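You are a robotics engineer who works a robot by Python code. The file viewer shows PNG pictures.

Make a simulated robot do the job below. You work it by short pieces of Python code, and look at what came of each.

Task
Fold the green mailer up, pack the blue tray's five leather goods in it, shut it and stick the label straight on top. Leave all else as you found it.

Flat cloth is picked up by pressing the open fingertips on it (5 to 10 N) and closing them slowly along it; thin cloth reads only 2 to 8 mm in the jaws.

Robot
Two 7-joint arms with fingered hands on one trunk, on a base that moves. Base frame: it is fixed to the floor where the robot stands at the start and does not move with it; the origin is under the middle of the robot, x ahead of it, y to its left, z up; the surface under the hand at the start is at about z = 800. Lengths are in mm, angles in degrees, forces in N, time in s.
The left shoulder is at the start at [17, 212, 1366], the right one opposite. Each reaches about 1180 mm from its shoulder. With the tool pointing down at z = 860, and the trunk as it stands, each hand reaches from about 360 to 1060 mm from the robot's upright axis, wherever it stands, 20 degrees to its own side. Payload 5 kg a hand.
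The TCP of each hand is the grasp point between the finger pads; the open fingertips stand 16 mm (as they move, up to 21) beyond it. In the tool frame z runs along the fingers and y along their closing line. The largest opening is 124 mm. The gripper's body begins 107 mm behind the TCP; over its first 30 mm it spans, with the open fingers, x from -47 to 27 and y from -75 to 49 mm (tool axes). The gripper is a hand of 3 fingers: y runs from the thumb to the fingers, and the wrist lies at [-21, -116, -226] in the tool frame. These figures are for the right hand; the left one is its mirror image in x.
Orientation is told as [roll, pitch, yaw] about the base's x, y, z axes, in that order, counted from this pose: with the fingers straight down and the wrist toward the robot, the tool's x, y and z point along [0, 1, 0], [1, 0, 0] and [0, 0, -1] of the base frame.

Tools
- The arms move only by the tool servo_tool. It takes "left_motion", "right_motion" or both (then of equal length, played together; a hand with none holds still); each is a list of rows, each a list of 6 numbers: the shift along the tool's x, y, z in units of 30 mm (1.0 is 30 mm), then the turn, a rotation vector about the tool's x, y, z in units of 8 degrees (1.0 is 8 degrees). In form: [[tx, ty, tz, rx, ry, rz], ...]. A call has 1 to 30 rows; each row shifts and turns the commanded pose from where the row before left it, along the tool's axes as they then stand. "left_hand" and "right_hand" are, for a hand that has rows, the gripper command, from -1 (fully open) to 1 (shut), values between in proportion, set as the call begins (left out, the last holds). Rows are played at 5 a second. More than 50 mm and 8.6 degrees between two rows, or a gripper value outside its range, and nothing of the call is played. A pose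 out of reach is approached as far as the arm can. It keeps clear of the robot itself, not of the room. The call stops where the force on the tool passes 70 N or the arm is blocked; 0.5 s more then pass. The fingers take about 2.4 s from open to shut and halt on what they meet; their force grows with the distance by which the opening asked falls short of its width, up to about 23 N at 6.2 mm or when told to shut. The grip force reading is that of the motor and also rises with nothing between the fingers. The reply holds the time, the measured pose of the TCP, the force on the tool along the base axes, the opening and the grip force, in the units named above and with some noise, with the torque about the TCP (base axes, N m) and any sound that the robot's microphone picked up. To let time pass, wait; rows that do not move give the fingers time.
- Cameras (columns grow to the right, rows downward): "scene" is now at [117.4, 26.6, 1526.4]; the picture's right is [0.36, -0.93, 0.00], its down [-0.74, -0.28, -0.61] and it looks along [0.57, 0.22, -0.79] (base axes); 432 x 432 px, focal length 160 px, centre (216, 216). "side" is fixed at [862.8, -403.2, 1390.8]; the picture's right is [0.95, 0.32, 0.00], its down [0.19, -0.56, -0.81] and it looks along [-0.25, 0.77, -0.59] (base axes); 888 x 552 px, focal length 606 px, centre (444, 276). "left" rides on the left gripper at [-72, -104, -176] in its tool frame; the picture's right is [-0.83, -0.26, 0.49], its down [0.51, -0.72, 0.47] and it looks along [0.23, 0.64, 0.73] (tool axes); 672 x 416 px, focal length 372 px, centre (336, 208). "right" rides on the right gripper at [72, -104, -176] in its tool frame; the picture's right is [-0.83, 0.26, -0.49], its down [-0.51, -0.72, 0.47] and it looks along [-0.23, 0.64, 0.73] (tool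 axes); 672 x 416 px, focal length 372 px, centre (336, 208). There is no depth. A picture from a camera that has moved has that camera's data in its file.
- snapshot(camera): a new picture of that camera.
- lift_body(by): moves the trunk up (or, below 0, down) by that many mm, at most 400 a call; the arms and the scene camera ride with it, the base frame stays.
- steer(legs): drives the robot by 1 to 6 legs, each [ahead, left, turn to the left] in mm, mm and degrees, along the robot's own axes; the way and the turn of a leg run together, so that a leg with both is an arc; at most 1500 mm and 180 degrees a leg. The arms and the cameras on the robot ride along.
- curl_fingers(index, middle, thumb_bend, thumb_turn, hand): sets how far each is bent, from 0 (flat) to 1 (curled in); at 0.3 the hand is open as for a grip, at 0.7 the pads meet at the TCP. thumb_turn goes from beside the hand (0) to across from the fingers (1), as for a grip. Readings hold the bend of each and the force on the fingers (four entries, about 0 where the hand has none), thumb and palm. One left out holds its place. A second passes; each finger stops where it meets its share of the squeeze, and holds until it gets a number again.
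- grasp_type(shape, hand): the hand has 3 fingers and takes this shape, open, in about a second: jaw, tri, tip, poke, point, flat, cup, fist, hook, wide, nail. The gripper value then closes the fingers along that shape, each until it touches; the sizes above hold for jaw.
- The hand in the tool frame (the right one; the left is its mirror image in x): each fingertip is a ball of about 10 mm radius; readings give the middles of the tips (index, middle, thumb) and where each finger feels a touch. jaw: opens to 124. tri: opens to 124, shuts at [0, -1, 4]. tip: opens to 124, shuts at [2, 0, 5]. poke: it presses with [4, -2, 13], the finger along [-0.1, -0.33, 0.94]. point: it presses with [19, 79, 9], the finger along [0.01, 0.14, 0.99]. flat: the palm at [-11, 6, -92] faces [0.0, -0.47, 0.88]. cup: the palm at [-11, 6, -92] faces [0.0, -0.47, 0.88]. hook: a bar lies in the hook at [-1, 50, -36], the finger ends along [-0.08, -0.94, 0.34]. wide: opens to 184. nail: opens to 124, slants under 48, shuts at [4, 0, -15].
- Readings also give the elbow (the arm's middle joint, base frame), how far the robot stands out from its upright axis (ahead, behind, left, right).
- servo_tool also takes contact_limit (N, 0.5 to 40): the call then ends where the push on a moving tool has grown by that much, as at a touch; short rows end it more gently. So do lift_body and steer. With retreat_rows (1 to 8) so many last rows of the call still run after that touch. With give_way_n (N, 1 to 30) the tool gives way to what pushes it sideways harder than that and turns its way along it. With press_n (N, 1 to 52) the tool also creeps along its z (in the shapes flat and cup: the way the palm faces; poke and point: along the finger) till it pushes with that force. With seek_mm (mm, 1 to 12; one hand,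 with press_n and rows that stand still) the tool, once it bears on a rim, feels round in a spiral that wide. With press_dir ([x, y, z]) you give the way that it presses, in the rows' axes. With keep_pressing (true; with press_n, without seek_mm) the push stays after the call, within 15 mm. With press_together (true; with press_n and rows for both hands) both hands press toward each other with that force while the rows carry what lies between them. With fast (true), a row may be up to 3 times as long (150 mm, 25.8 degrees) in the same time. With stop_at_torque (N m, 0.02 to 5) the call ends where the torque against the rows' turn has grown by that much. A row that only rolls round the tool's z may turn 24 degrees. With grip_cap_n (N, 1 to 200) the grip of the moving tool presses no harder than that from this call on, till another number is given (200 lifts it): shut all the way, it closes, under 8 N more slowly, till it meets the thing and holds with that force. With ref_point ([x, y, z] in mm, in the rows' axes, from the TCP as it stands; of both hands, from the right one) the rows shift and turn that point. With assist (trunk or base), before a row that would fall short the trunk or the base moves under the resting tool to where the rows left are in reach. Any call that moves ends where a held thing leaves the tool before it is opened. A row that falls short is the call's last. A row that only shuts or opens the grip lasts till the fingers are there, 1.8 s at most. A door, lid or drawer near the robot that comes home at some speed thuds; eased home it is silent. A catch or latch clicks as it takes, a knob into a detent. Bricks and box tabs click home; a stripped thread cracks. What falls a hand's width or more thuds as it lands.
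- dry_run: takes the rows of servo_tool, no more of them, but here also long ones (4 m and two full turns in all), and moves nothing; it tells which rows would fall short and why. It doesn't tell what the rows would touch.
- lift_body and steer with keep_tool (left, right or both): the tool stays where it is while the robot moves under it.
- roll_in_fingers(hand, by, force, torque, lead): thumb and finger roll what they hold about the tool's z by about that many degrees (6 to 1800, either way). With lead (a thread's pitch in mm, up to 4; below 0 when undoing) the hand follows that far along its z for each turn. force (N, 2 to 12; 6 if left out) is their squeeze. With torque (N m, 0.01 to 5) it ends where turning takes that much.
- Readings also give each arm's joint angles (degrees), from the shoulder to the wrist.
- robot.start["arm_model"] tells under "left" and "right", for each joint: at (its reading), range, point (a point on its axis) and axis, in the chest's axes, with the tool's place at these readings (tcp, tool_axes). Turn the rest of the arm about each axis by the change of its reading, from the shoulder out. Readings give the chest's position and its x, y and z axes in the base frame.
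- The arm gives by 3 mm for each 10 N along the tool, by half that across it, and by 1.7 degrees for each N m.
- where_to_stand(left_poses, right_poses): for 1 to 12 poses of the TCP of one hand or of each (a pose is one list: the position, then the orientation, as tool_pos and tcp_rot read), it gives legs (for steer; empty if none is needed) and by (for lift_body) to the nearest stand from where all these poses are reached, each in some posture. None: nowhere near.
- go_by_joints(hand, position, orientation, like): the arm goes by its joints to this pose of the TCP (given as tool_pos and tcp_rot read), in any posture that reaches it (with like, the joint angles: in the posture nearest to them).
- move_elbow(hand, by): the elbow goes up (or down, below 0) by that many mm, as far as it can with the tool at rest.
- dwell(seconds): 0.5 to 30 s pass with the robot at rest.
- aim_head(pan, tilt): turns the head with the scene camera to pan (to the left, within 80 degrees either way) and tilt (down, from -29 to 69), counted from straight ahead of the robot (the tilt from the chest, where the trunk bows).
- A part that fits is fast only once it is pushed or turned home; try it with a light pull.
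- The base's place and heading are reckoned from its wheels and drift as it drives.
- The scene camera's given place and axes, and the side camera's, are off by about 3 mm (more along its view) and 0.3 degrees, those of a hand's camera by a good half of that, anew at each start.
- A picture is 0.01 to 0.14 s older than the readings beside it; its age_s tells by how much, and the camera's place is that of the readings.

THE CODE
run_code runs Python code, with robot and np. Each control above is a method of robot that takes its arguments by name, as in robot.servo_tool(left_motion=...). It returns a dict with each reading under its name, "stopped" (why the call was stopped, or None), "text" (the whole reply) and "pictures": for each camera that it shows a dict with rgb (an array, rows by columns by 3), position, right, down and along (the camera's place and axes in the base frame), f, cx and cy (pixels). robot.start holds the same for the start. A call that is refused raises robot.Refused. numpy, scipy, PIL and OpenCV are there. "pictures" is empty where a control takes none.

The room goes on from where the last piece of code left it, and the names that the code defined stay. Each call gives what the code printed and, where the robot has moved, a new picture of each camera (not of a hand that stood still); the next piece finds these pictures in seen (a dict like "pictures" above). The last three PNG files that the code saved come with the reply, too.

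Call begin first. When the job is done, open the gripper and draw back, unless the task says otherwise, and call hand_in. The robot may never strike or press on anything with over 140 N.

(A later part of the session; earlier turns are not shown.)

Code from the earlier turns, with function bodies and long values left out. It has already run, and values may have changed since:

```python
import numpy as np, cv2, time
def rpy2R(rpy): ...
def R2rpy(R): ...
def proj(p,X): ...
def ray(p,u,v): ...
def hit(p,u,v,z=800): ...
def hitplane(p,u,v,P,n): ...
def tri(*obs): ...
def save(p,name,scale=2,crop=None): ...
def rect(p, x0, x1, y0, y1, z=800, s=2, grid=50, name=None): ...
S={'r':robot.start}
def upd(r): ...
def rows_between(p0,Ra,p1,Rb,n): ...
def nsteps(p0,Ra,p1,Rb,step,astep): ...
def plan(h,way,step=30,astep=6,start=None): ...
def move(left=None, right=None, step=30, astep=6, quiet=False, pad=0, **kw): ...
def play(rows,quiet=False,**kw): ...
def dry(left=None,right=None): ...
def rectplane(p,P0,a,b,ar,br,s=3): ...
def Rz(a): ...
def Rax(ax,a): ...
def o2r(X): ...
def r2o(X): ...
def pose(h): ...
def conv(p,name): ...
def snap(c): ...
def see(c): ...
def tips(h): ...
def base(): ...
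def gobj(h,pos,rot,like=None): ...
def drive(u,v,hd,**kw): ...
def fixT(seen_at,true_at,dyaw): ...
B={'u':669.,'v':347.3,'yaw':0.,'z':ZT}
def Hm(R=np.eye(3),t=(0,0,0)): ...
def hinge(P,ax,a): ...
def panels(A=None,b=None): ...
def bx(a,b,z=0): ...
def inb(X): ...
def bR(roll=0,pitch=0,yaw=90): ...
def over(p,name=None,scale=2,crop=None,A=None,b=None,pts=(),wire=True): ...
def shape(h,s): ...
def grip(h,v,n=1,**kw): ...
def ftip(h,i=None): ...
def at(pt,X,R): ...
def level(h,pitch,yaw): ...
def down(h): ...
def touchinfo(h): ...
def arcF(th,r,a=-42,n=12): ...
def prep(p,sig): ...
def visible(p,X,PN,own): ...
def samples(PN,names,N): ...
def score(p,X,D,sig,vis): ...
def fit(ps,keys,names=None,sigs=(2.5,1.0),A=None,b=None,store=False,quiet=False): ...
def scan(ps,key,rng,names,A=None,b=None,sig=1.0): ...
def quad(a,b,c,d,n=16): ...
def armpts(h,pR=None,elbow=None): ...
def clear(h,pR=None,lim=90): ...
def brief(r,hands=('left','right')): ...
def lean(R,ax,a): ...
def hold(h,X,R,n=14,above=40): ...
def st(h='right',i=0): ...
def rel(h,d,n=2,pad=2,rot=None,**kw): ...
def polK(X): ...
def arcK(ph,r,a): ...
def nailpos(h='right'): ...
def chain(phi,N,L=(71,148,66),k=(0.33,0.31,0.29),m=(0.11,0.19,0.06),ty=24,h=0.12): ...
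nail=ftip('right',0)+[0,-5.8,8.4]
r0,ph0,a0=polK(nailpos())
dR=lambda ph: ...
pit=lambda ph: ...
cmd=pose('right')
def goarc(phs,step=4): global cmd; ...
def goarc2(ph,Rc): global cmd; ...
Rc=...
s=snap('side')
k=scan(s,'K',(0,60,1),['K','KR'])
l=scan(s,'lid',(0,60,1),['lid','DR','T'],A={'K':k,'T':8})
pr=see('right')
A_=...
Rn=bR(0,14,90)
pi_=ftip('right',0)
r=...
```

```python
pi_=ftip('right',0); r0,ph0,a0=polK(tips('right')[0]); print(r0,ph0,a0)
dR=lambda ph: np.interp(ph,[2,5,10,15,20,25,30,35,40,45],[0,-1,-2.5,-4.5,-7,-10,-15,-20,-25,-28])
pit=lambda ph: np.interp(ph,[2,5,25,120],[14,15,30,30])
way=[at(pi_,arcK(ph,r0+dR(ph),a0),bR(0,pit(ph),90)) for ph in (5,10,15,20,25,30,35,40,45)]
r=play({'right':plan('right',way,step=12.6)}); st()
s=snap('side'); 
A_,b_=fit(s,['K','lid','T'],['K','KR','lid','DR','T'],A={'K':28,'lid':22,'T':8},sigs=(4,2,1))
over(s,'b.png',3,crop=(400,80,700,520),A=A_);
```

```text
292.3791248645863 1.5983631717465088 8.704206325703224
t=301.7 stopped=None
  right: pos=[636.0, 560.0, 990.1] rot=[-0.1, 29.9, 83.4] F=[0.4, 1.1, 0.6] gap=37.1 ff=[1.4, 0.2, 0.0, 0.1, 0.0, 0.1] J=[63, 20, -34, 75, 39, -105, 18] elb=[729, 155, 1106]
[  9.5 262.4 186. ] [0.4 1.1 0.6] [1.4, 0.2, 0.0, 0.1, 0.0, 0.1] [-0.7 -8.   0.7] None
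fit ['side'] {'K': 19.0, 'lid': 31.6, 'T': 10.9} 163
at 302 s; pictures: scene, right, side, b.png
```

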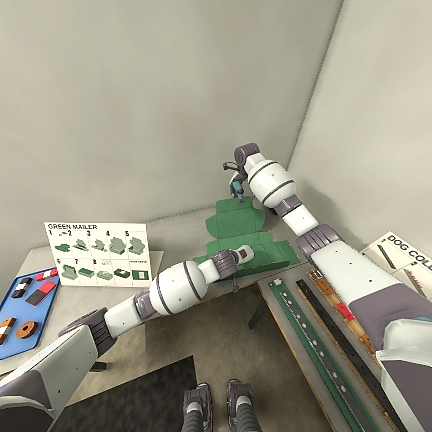

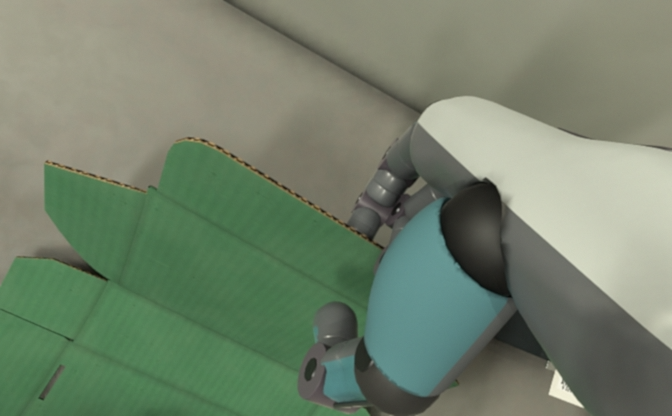

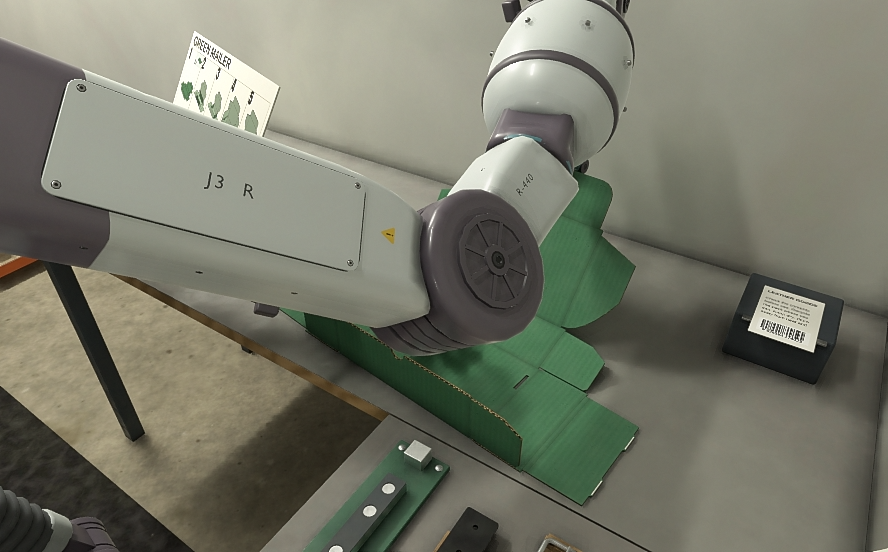

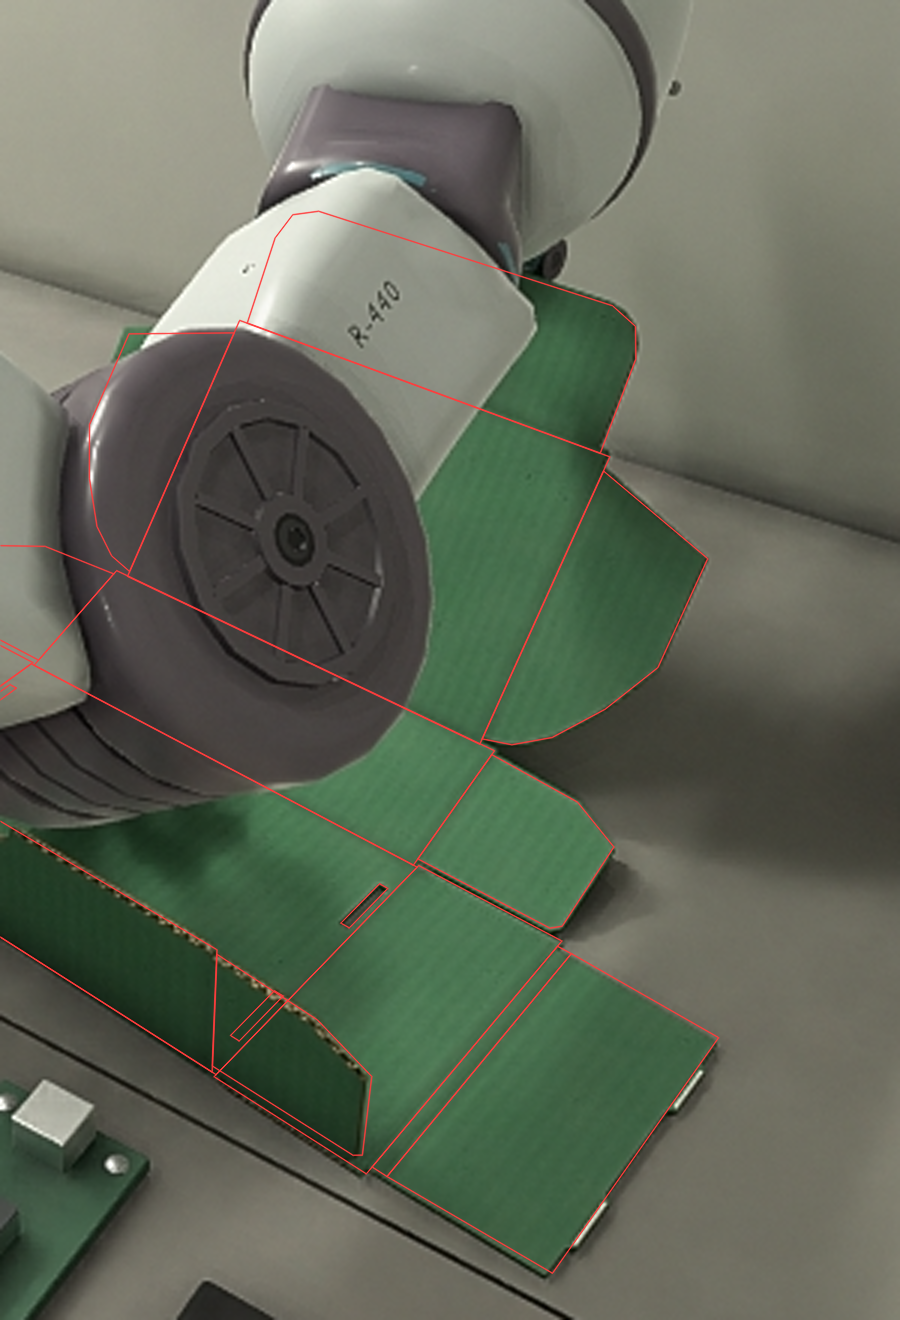

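```python
r=play({'left':[[0]*6]*5},press_n=22,press_dir=down('left'),keep_pressing=True)
r=play({'right':[[0,0.2,0.03,0,0,0]]*4+[[0]*6]*4},right_hand=1); st(); st('right',2)
s=snap('side'); fit(s,['u','v','yaw'],['base','R','R2','slotR1','slotR-1','F','FR'],sigs=(2,0.8),store=True)
A_,b_=fit(s,['K','lid','T'],['K','KR','lid','DR','T'],A=A_,sigs=(4,2,1))
over(snap('right'),'a.png',2,A=A_);
print(polK(tips('right')[[0,2]].mean(0)))
```

```text
t=303.2 stopped=None
  left: pos=[558.4, 351.1, 820.3] rot=[27.2, -6.7, 10.0] F=[-1.6, -3.8, 20.4] gap=18.0 ff=[0.1, 0.1, 0.0, 0.0, 21.7, 0.0] J=[39, 21, -67, 110, 5, -58, 3] elb=[1, 188, 970]
t=305.3 stopped=None
  right: pos=[638.7, 578.1, 975.8] rot=[-0.1, 30.2, 83.4] F=[0.2, 0.6, -0.7] gap=23.9 ff=[1.1, 0.1, 0.1, 0.0, 0.0, 0.2] J=[64, 19, -35, 70, 38, -102, 17] elb=[717, 166, 1111]
[  7.5 271.  181.8] [ 0.2  0.6 -0.7] [1.1, 0.1, 0.1, 0.0, 0.0, 0.2] [-0.2 -8.  -1.3] None
[ 10.1 250.  196.8] [ 0.2  0.6 -0.7] [1.1, 0.1, 0.1, 0.0, 0.0, 0.2] None None
fit ['side'] {'u': 597.2, 'v': 331.8, 'yaw': -6.7} 348
fit ['side'] {'K': 21.9, 'lid': 26.0, 'T': 14.2} 167
(np.float64(266.360379465108), np.float64(45.751402108312924), np.float64(7.362248242462518))
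at 305 s; pictures: scene, right, side, a.png
```

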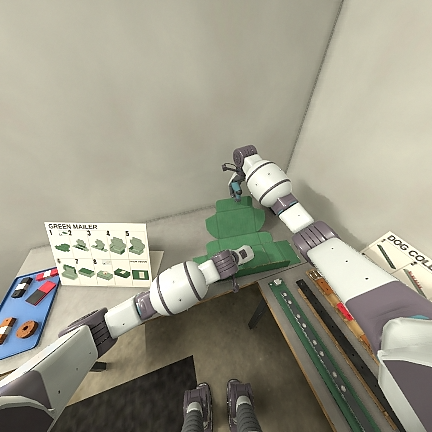

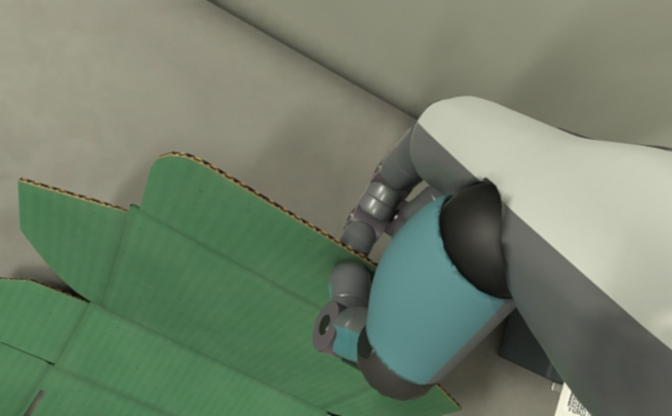

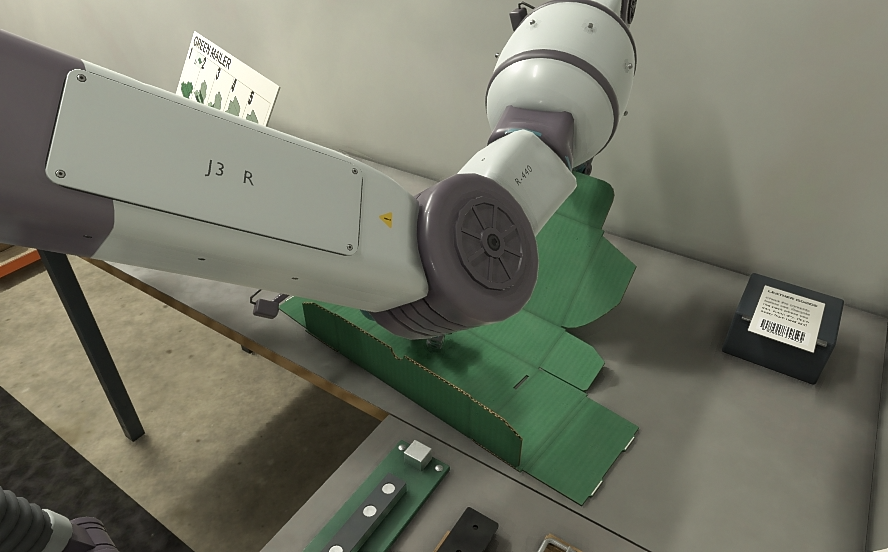

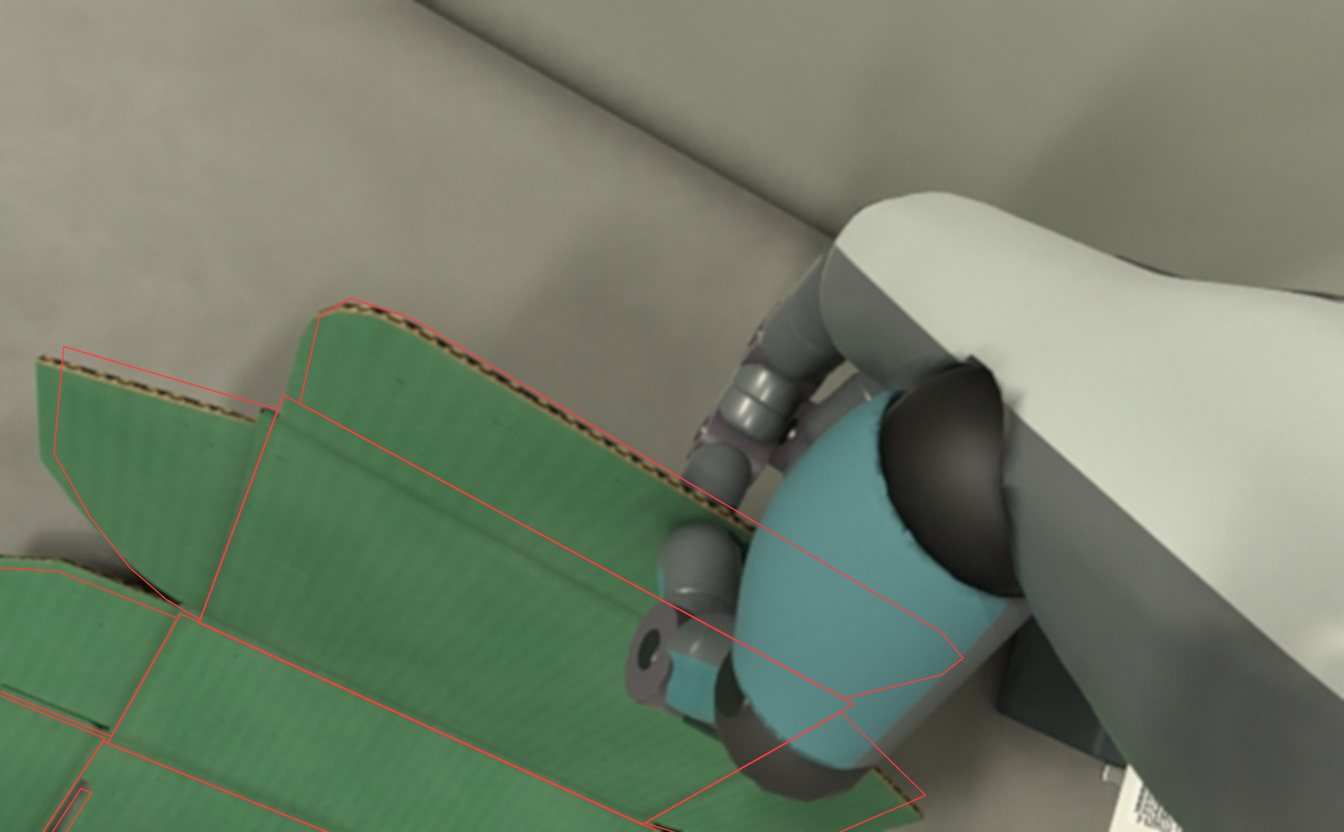

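```python
r=play({'right':[[0]*6]*10},right_hand=1); st(); st('right',2); print(r['right_fingertips'],r['right_bend'],r['right_finger_force'])
print(polK(tips('right')[[0,2]].mean(0)))
```

```text
t=307.9 stopped=None
  right: pos=[638.5, 577.8, 975.6] rot=[-0.1, 30.0, 83.4] F=[0.1, 2.8, 1.8] gap=3.9 ff=[16.3, 0.1, 0.0, 0.0, 15.1, 0.1] J=[64, 19, -35, 70, 38, -102, 17] elb=[717, 166, 1111]
[  5.7 267.7 180.4] [0.1 2.8 1.8] [16.3, 0.1, 0.0, 0.0, 15.1, 0.1] [-3.7 -7.1  4.6] None
[  8. 253. 192.] [0.1 2.8 1.8] [16.3, 0.1, 0.0, 0.0, 15.1, 0.1] [-5.   7.8  7.3] None
[[6.4, 12.2, -16.1], [-13.0, -2.3, -70.7], [4.2, -6.3, -18.8]] [0.75, 1.0, 0.55, 1.0] 23.0
(np.float64(263.32078398839224), np.float64(45.47375601377782), np.float64(6.85968154962873))
at 308 s; pictures: scene, right, side
```

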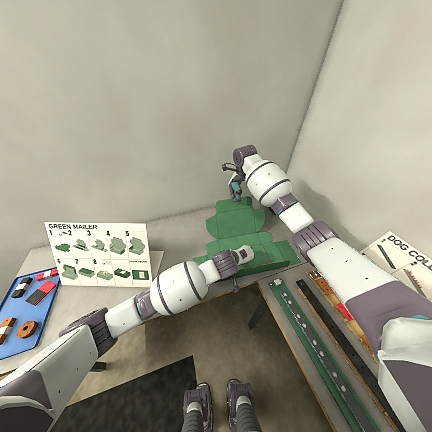

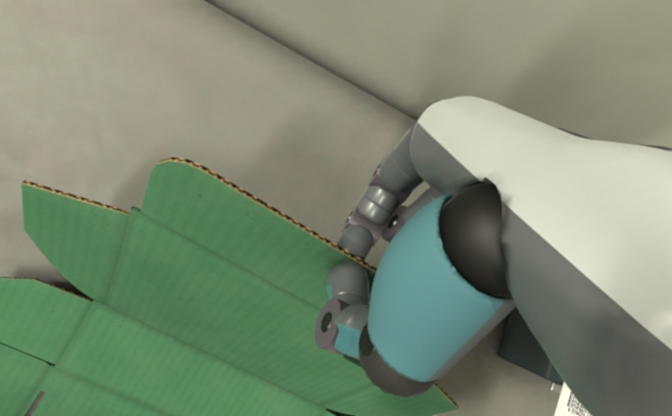

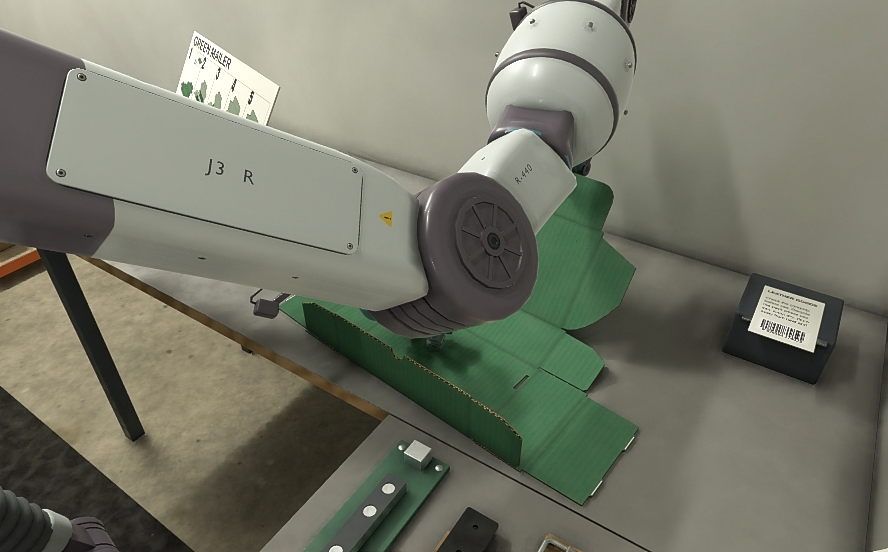

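```python
pp=ftip('right',[0,2])+[0,0,4]
def pinchpos(): p,R=pose('right'); return p+R@pp
def swing(ph1,N=3.5,dph=2.5):
    r0,ph0,a0=polK(pinchpos()); n=int(np.ceil(abs(ph1-ph0)/dph)); pt0=R2rpy(pose('right')[1])[1]; pt1=90-ph1-5
    way=[at(pp,arcK(ph0+(ph1-ph0)*t,r0,a0),bR(0,pt0+(pt1-pt0)*t,90))+(1,) for t in np.arange(1,n+1)/n]
    r=play({'right':plan('right',way)+[[0]*6]*3},press_n=N,press_dir=[0,0,-1]); print(np.round(polK(pinchpos()),1)); return r
r=play({'right':[[0]*6]*8},press_n=3.5,press_dir=[0,0,-1]); print(np.round(polK(pinchpos()),1))
r=swing(62); r=swing(85)
s=snap('side'); fit(s,['u','v','yaw'],['base','R','R2','slotR1','slotR-1','F','FR'],sigs=(2,0.8),store=True)
pr=snap('right')
A_,b_=fit([s,pr],['K','lid','T'],['K','KR','KL','lid','DR','DL','T'],A={'K':68,'lid':22,'T':3},sigs=(4,2,1))
over(pr,'a.png',2,A=A_); over(s,'b.png',2,crop=(250,50,750,520),A=A_);
```

```text
t=309.8 stopped=None
  right: pos=[638.4, 581.5, 979.8] rot=[-0.1, 30.1, 83.4] F=[-0.6, -0.8, -1.8] gap=0.6 ff=[17.7, 0.1, 0.0, 0.0, 17.4, 0.0] J=[64, 19, -35, 70, 38, -102, 17] elb=[718, 166, 1117]
   near right ['knuck-wall:89']
[265.   45.3   6.4]
t=312.2 stopped=None
  right: pos=[631.9, 520.6, 1025.2] rot=[0.1, 22.6, 83.4] F=[-1.9, 0.5, -2.6] gap=0.5 ff=[18.5, 0.0, 0.0, 0.0, 17.1, 0.1] J=[57, 25, -31, 91, 39, -106, 23] elb=[754, 111, 1084]
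[265.6  62.2   7. ]
t=315.1 stopped=None
  right: pos=[620.0, 426.5, 1055.1] rot=[0.0, 0.2, 83.3] F=[-2.5, 1.1, -4.2] gap=0.0 ff=[17.1, 0.0, 0.0, 0.0, 16.4, 0.0] J=[41, 35, -24, 122, 32, -96, 31] elb=[800, -12, 1031]
   near right ['elbow-bench2:87']
[268.1  84.9   6.2]
fit ['side'] {'u': 597.9, 'v': 333.5, 'yaw': -7.0} 210
fit ['side', 'right'] {'K': 66.6, 'lid': 26.7, 'T': -2.3} 445
at 315 s; pictures: scene, right, side, a.png, b.png
```

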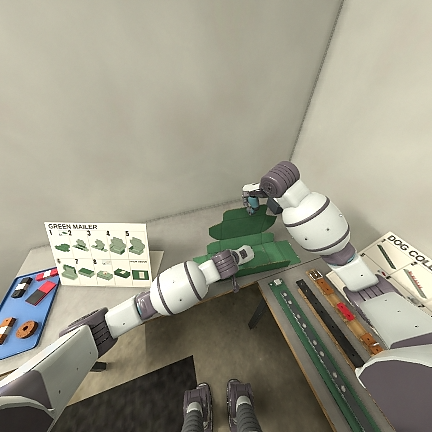

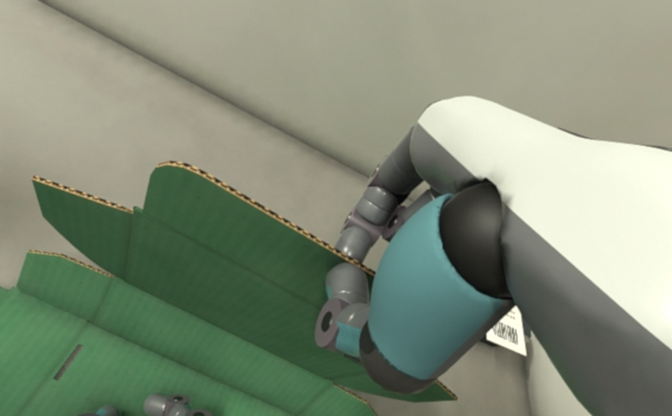

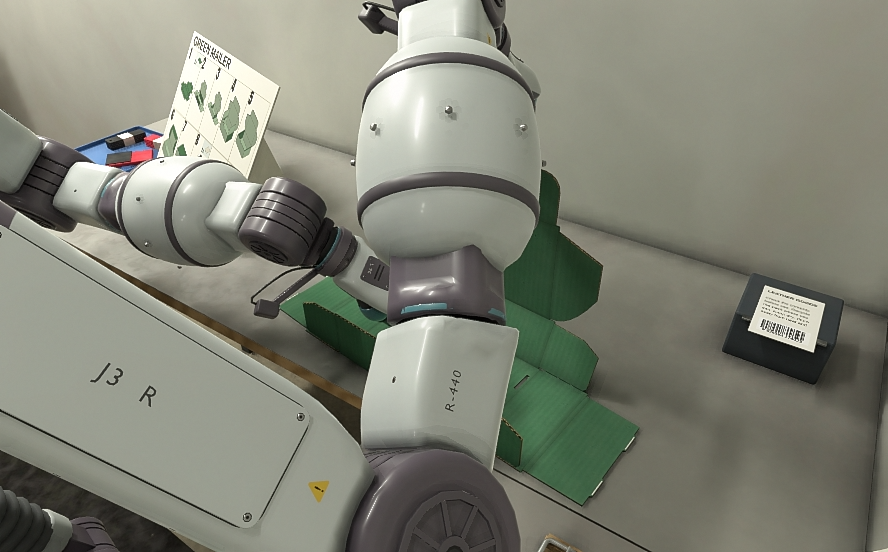

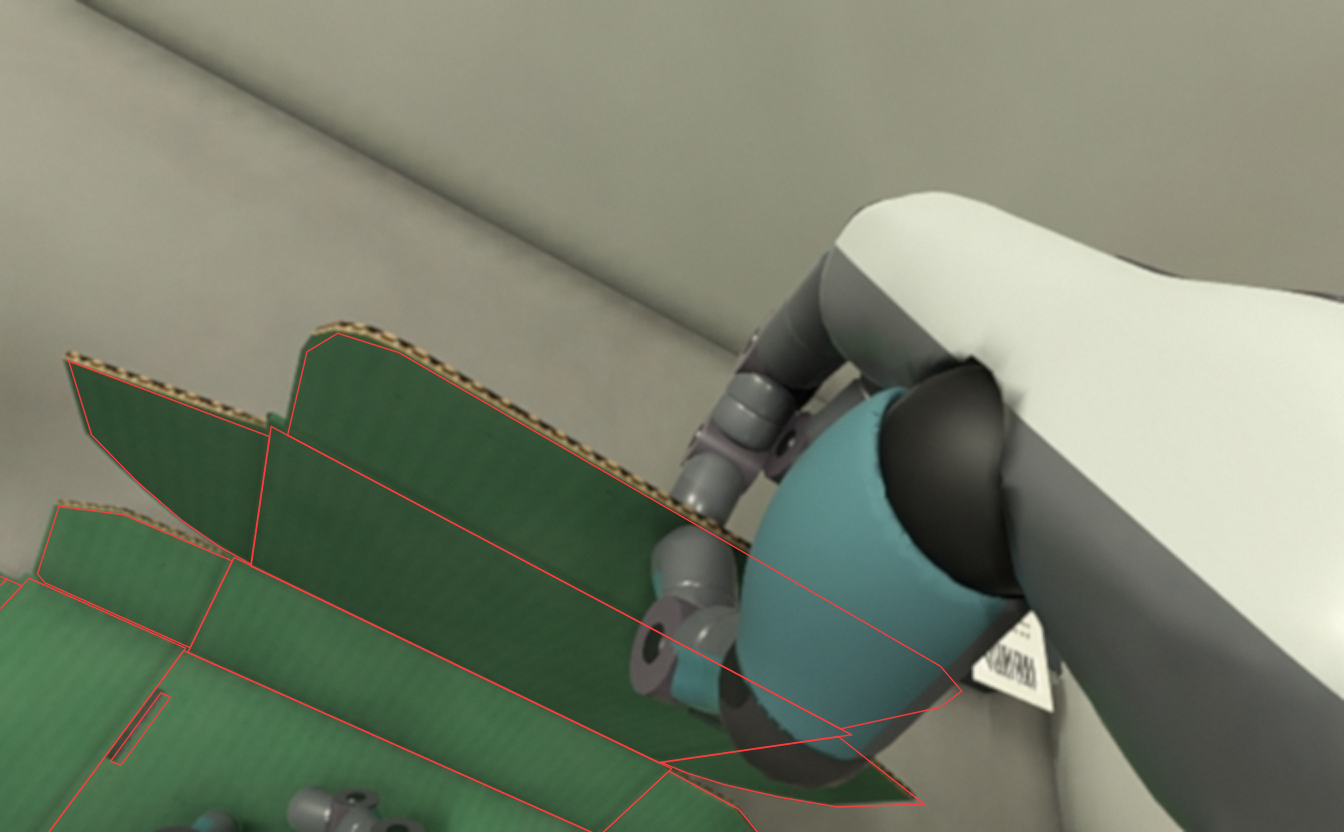

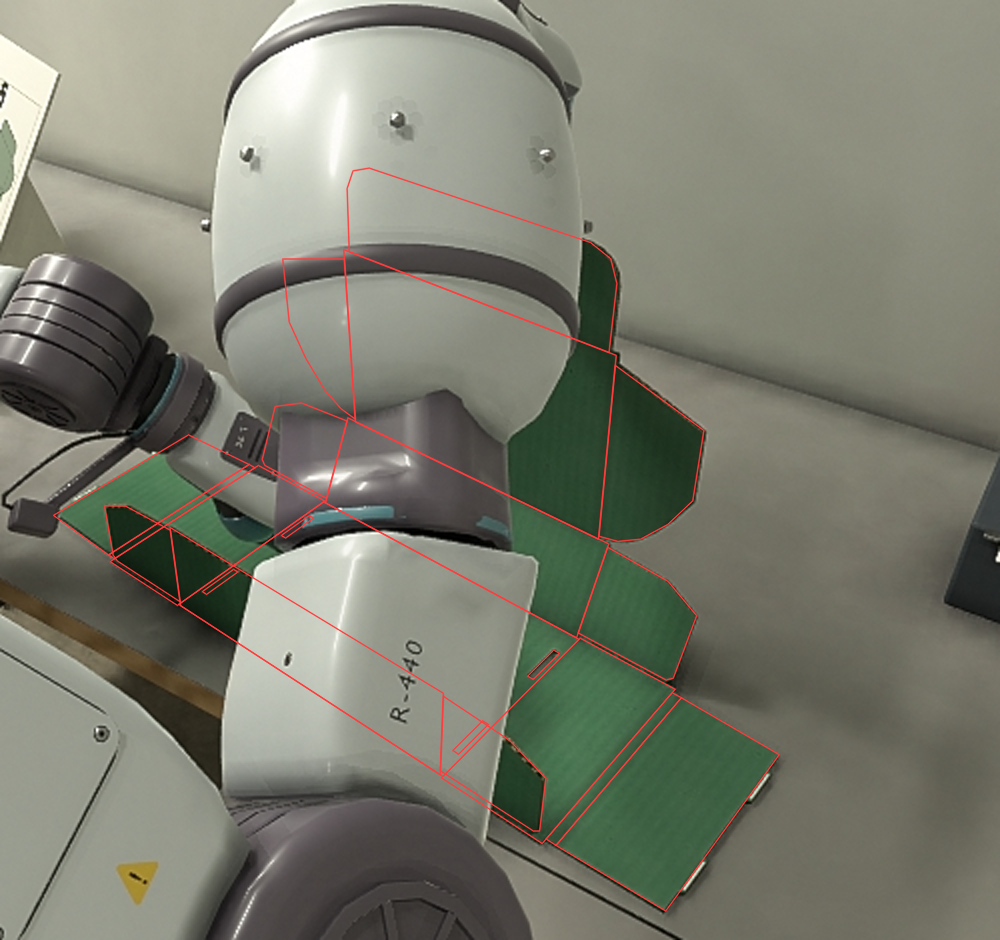

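```python
def swing(ph1,pt1,N=3.5,dph=2.5,da=0):
    r0,ph0,a0=polK(pinchpos()); n=int(np.ceil(abs(ph1-ph0)/dph)); pt0=R2rpy(pose('right')[1])[1]
    way=[at(pp,arcK(ph0+(ph1-ph0)*t,r0,a0+da*t),bR(0,pt0+(pt1-pt0)*t,90))+(1,) for t in np.arange(1,n+1)/n]
    rows=plan('right',way)
    d=robot.dry_run(right_motion=[list(map(float,x)) for x in rows]); print(d['text'].split('\n')[0])
    if 'fall short' in d['text']: return None
    r=play({'right':rows+[[0]*6]*2},**(dict(press_n=N,press_dir=[0,0,-1]) if N else {})); print(np.round(polK(pinchpos()),1)); return r
r=swing(102,-15,da=-2)
r=swing(114,-26)
s=snap('side'); pr=snap('right')
A_,b_=fit([s,pr],['K','lid','T'],['K','KR','KL','lid','DR','DL','T'],A={'K':95,'lid':27,'T':0},sigs=(4,2,1))
over(pr,'a.png',2,A=A_); over(s,'b.png',2,crop=(250,50,750,520),A=A_);
```

```text
every row is in reach
t=317.0 stopped=None
  right: pos=[610.9, 353.9, 1050.5] rot=[-0.3, -14.9, 82.9] F=[2.8, 1.6, -4.6] gap=0.0 ff=[17.0, 0.0, 0.0, 0.1, 16.2, 0.0] J=[24, 41, -19, 138, 20, -83, 36] elb=[814, -137, 1011]
   near right ['elbow-bench2:66']
[268.3 101.7   5.1]
right hand would fall short: row 4, 5 (row 4: joint 4 at its end (1 is at the shoulder); short by 5.0 mm and 1.0 degrees; the last pose is in reach with the trunk moved by -500.0 mm; with assist the robot looks for a place from which the rows are in reach)
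fit ['side', 'right'] {'K': 86.3, 'lid': 22.6, 'T': 27.5} 449
at 317 s; pictures: scene, right, side, a.png, b.png
```

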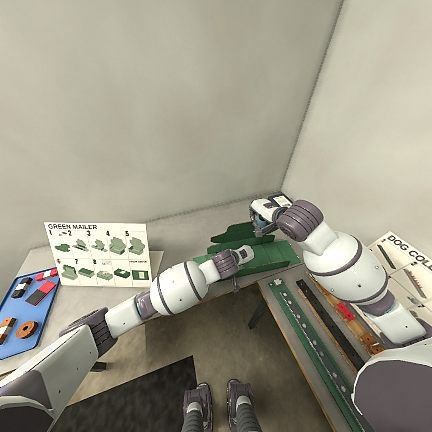

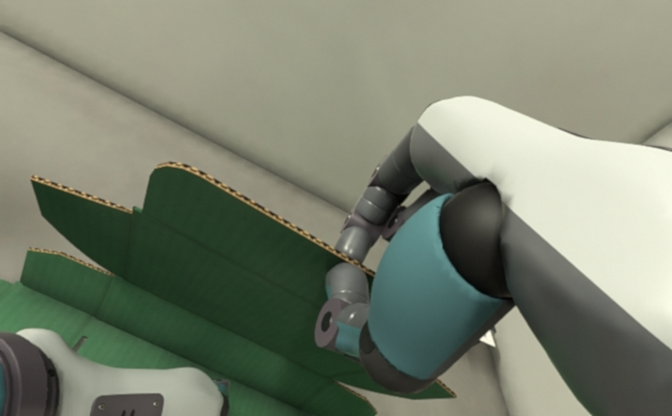

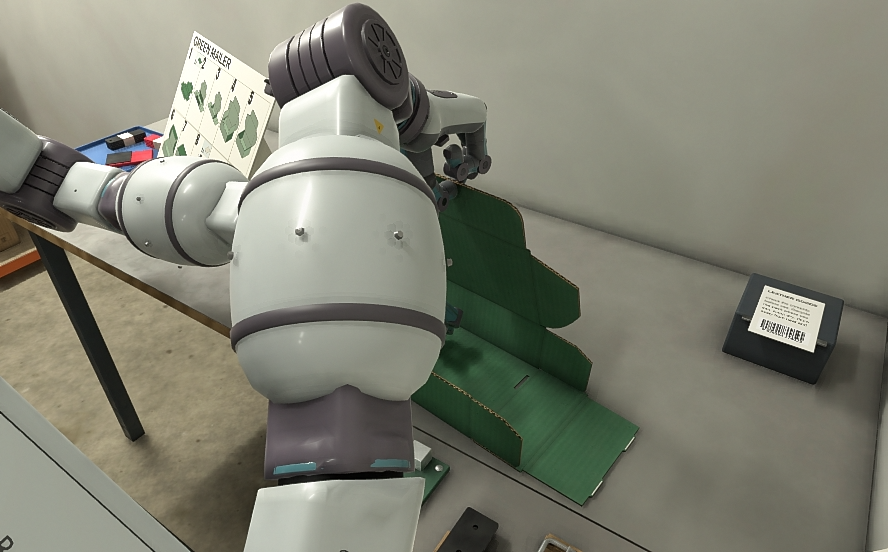

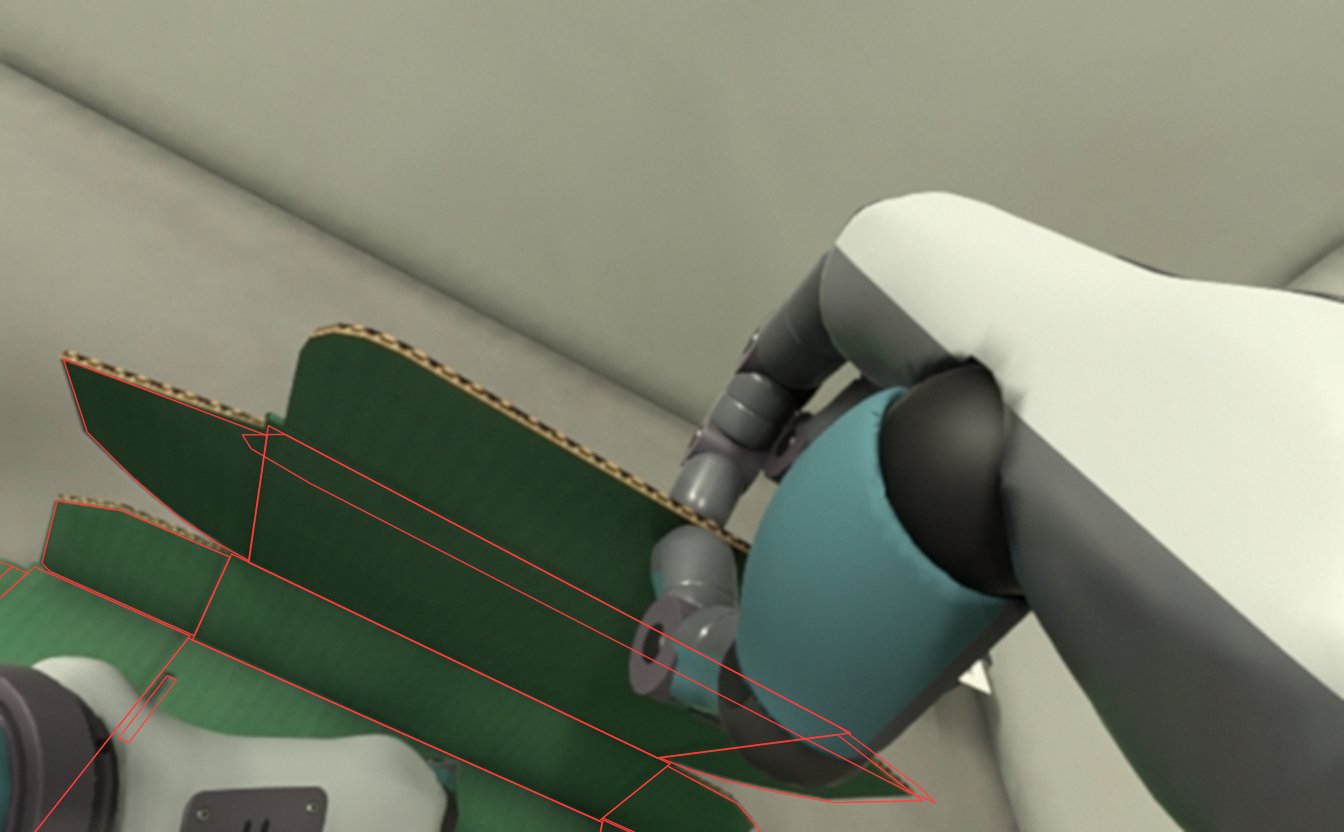

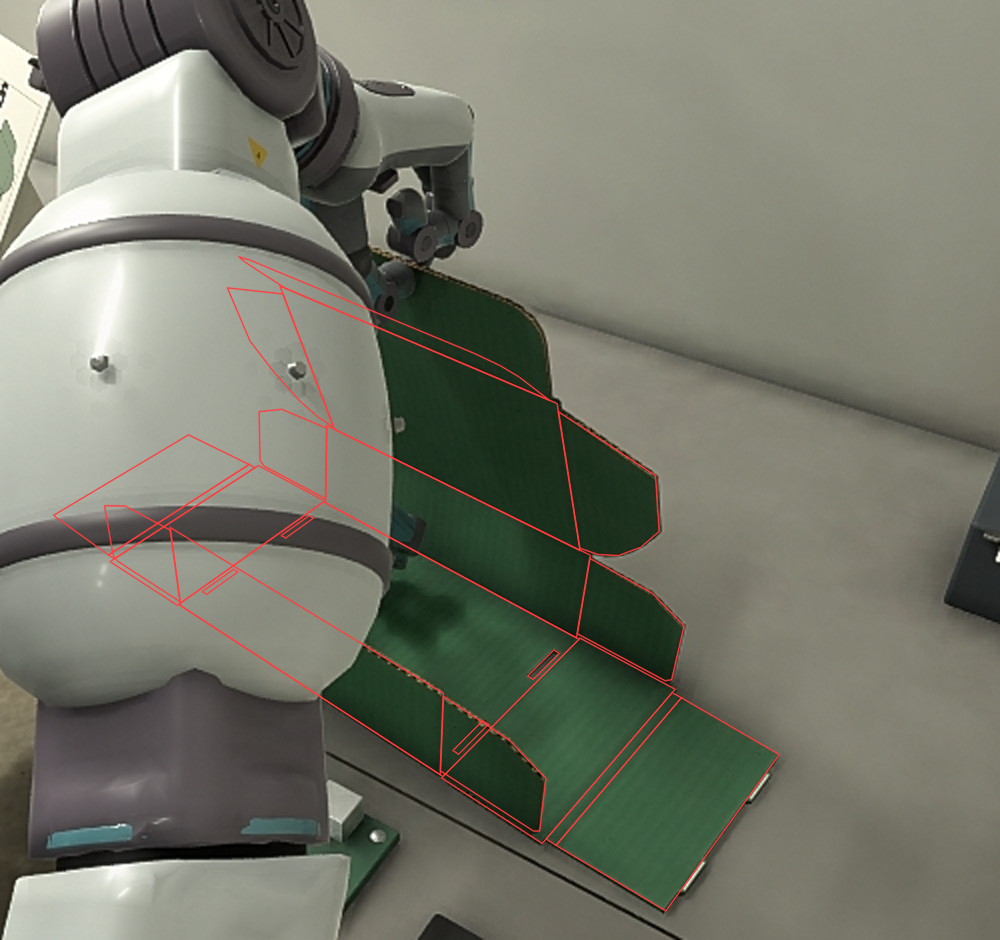

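```python
def Rsw(pt,ro): return bR(0,pt,90)@Rax((0,1,0),ro)
print(Rsw(-15,35)[:,2], Rsw(-15,-35)[:,2])
def swing2(ph1,e0,e1,N=3.5,dph=2.0):
    r0,ph0,a0=polK(pinchpos()); n=max(int(np.ceil(abs(ph1-ph0)/dph)),int(abs(e1[1]-e0[1])/4)+1)
    way=[at(pp,arcK(ph0+(ph1-ph0)*t,r0,a0),Rsw(*(np.array(e0)*(1-t)+np.array(e1)*t)))+(1,) for t in np.arange(1,n+1)/n]
    rows=plan('right',way)
    d=robot.dry_run(right_motion=[list(map(float,x)) for x in rows]); print(d['text'].split('\n')[0])
    if 'fall short' in d['text']: return None
    t=np.radians(ph1+5); dout=Rz(B['yaw'])@np.array([0,np.cos(t),np.sin(t)])
    r=play({'right':rows+[[0]*6]*2},**(dict(press_n=N,press_dir=[float(x) for x in way[-1][1].T@dout]) if N else {})); print(np.round(polK(pinchpos()),1)); return r
sg=1 if Rsw(-15,35)[0,2]<0 else -1
r=swing2(104,(-15,0),(-16,sg*38),N=0)
if r: r=swing2(119,(-16,sg*38),(-27,sg*38))
s=snap('side'); pr=snap('right')
A_,b_=fit([s,pr],['K','lid','T'],['K','KR','KL','lid','DR','DL','T'],A={'K':103,'lid':22,'T':-3},sigs=(3,1.5,1))
over(pr,'a.png',2,A=A_); brief(S['r'],('left',))
```

```text
[-0.54361434  0.28004024 -0.79124012] [ 0.59506303  0.14085124 -0.79124012]
every row is in reach
t=319.9 stopped=None
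  right: pos=[597.2, 343.8, 1050.4] rot=[37.2, -16.1, 83.2] F=[0.4, 0.6, 2.6] gap=0.0 ff=[14.8, 15.5, 0.0, 0.0, 18.5, 0.0] J=[8, 43, -1, 129, 61, -53, 28] elb=[814, -231, 1011]
   near right ['elbow-bench2:67']
[271.4 104.2   2.1]
every row is in reach
t=322.4 stopped=None
  right: pos=[589.8, 280.9, 1031.5] rot=[39.0, -27.0, 82.3] F=[1.2, 3.3, -4.0] gap=0.0 ff=[23.2, 3.0, 0.0, 0.0, 22.8, 0.1] J=[-10, 40, 7, 134, 66, -36, 13] elb=[773, -343, 1015]
   near right ['elbow-bench2:70']
[277.4 118.6   2.7]
fit ['side', 'right'] {'K': 105.5, 'lid': 21.5, 'T': -6.5} 404
t=322.4 stopped=None
  left: pos=[558.4, 352.8, 821.8] rot=[27.3, -6.9, 9.7] F=[-1.1, -1.9, 21.4] gap=16.9 ff=[2.9, 0.0, 0.0, 0.0, 19.0, 0.0] J=[39, 21, -67, 110, 5, -58, 3] elb=[0, 185, 971]
at 322 s; pictures: scene, right, side, a.png
```

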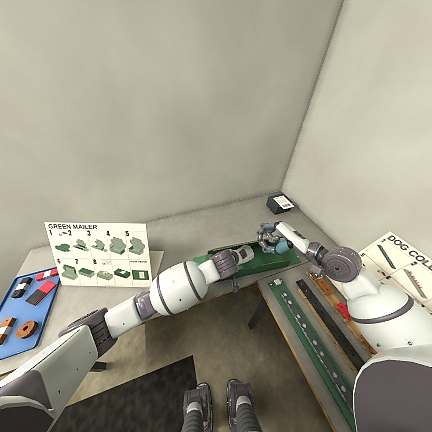

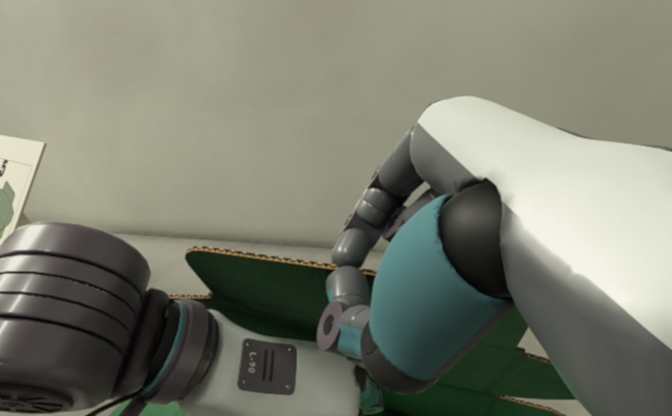

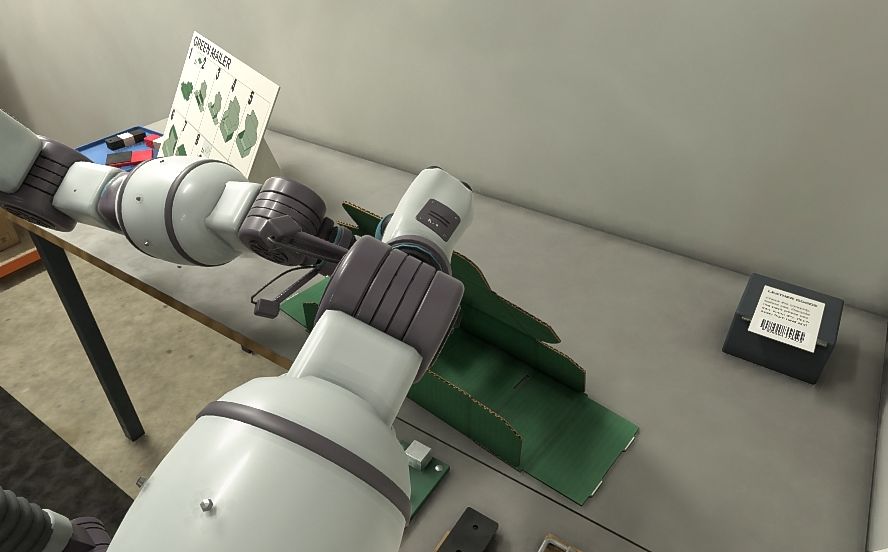

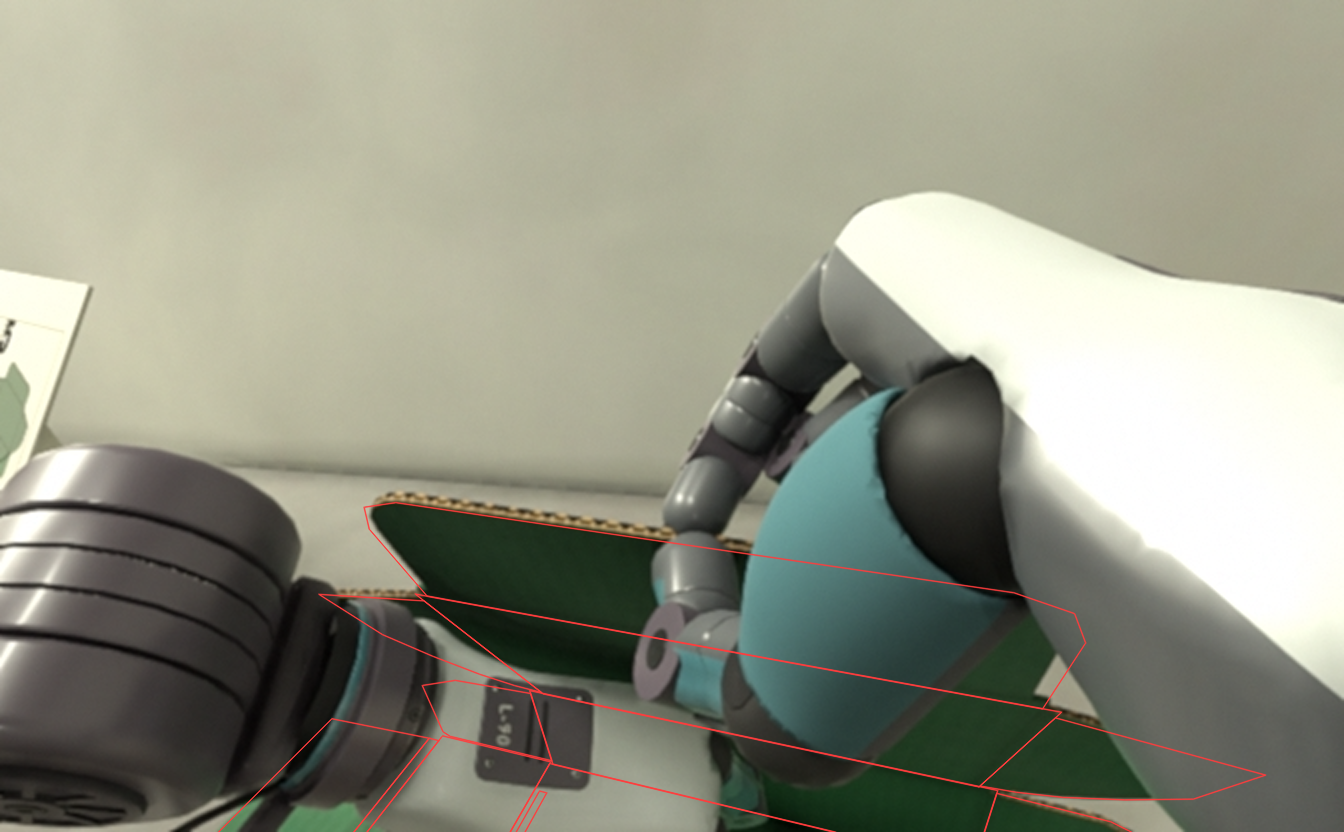

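```python
r=swing2(100,(-27,sg*38),(-12,sg*30),N=0)
r=swing2(83,(-12,sg*30),(3,sg*15),N=0)
r=grip('right',0.2,4)
p,R=pose('right'); r=move(right=(p+[0,0,45],None))
r=move(right=((800,400,1090),(0,0,115)))
s=snap('side'); pr=snap('right')
fit([s,pr],['u','v','yaw'],['base','R','R2','slotR1','slotR-1','F','FR'],sigs=(2,0.8),store=True)
A_,b_=fit([s,pr],['K','lid','T'],['K','KR','KL','lid','DR','DL','T'],A={'K':73,'lid':6,'T':0},sigs=(3,1.5,1),store=True)
over(pr,'a.png',2);
```

```text
every row is in reach
t=325.3 stopped=None
  right: pos=[603.1, 361.2, 1059.2] rot=[30.5, -12.2, 83.4] F=[3.9, 0.4, -2.2] gap=0.0 ff=[20.0, 0.0, 0.0, 0.0, 19.6, 0.0] J=[16, 43, -5, 130, 54, -62, 34] elb=[825, -187, 1017]
   near right ['elbow-bench2:73']
[276.4  99.9   4.1]
every row is in reach
t=327.7 stopped=None
  right: pos=[616.4, 436.4, 1062.0] rot=[14.6, 3.1, 82.8] F=[2.8, 0.1, -0.4] gap=0.0 ff=[20.5, 0.0, 0.1, 0.0, 20.4, 0.0] J=[42, 39, -23, 117, 48, -87, 38] elb=[832, -30, 1057]
[276.6  83.3   4.3]
t=330.7 stopped=None
  right: pos=[616.2, 436.3, 1062.4] rot=[14.7, 3.1, 82.9] F=[0.4, 0.1, -0.1] gap=49.6 ff=[0.0, 0.1, 0.1, 0.0, 0.0, 0.1] J=[42, 39, -23, 117, 48, -87, 38] elb=[832, -30, 1057]
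t=332.3 stopped=None
  right: pos=[615.2, 434.6, 1104.4] rot=[14.7, 3.3, 83.4] F=[0.3, -0.0, -0.8] gap=49.6 ff=[0.0, 0.1, 0.0, 0.0, 0.1, 0.0] J=[46, 39, -22, 118, 51, -91, 39] elb=[837, -8, 1075]
t=334.3 stopped=None
  right: pos=[802.3, 403.2, 1089.4] rot=[0.0, 0.0, 114.8] F=[-0.0, 0.4, -0.4] gap=49.6 ff=[0.0, 0.0, 0.1, 0.0, 0.1, 0.1] J=[41, 54, -15, 106, 73, -80, -14] elb=[910, -96, 1136]
   near right ['elbow-dog:79']
fit ['side', 'right'] {'u': 594.4, 'v': 334.7, 'yaw': -6.6} 373
fit ['side', 'right'] {'K': 69.7, 'lid': 16.9, 'T': 4.7} 601
at 334 s; pictures: scene, right, side, a.png
```

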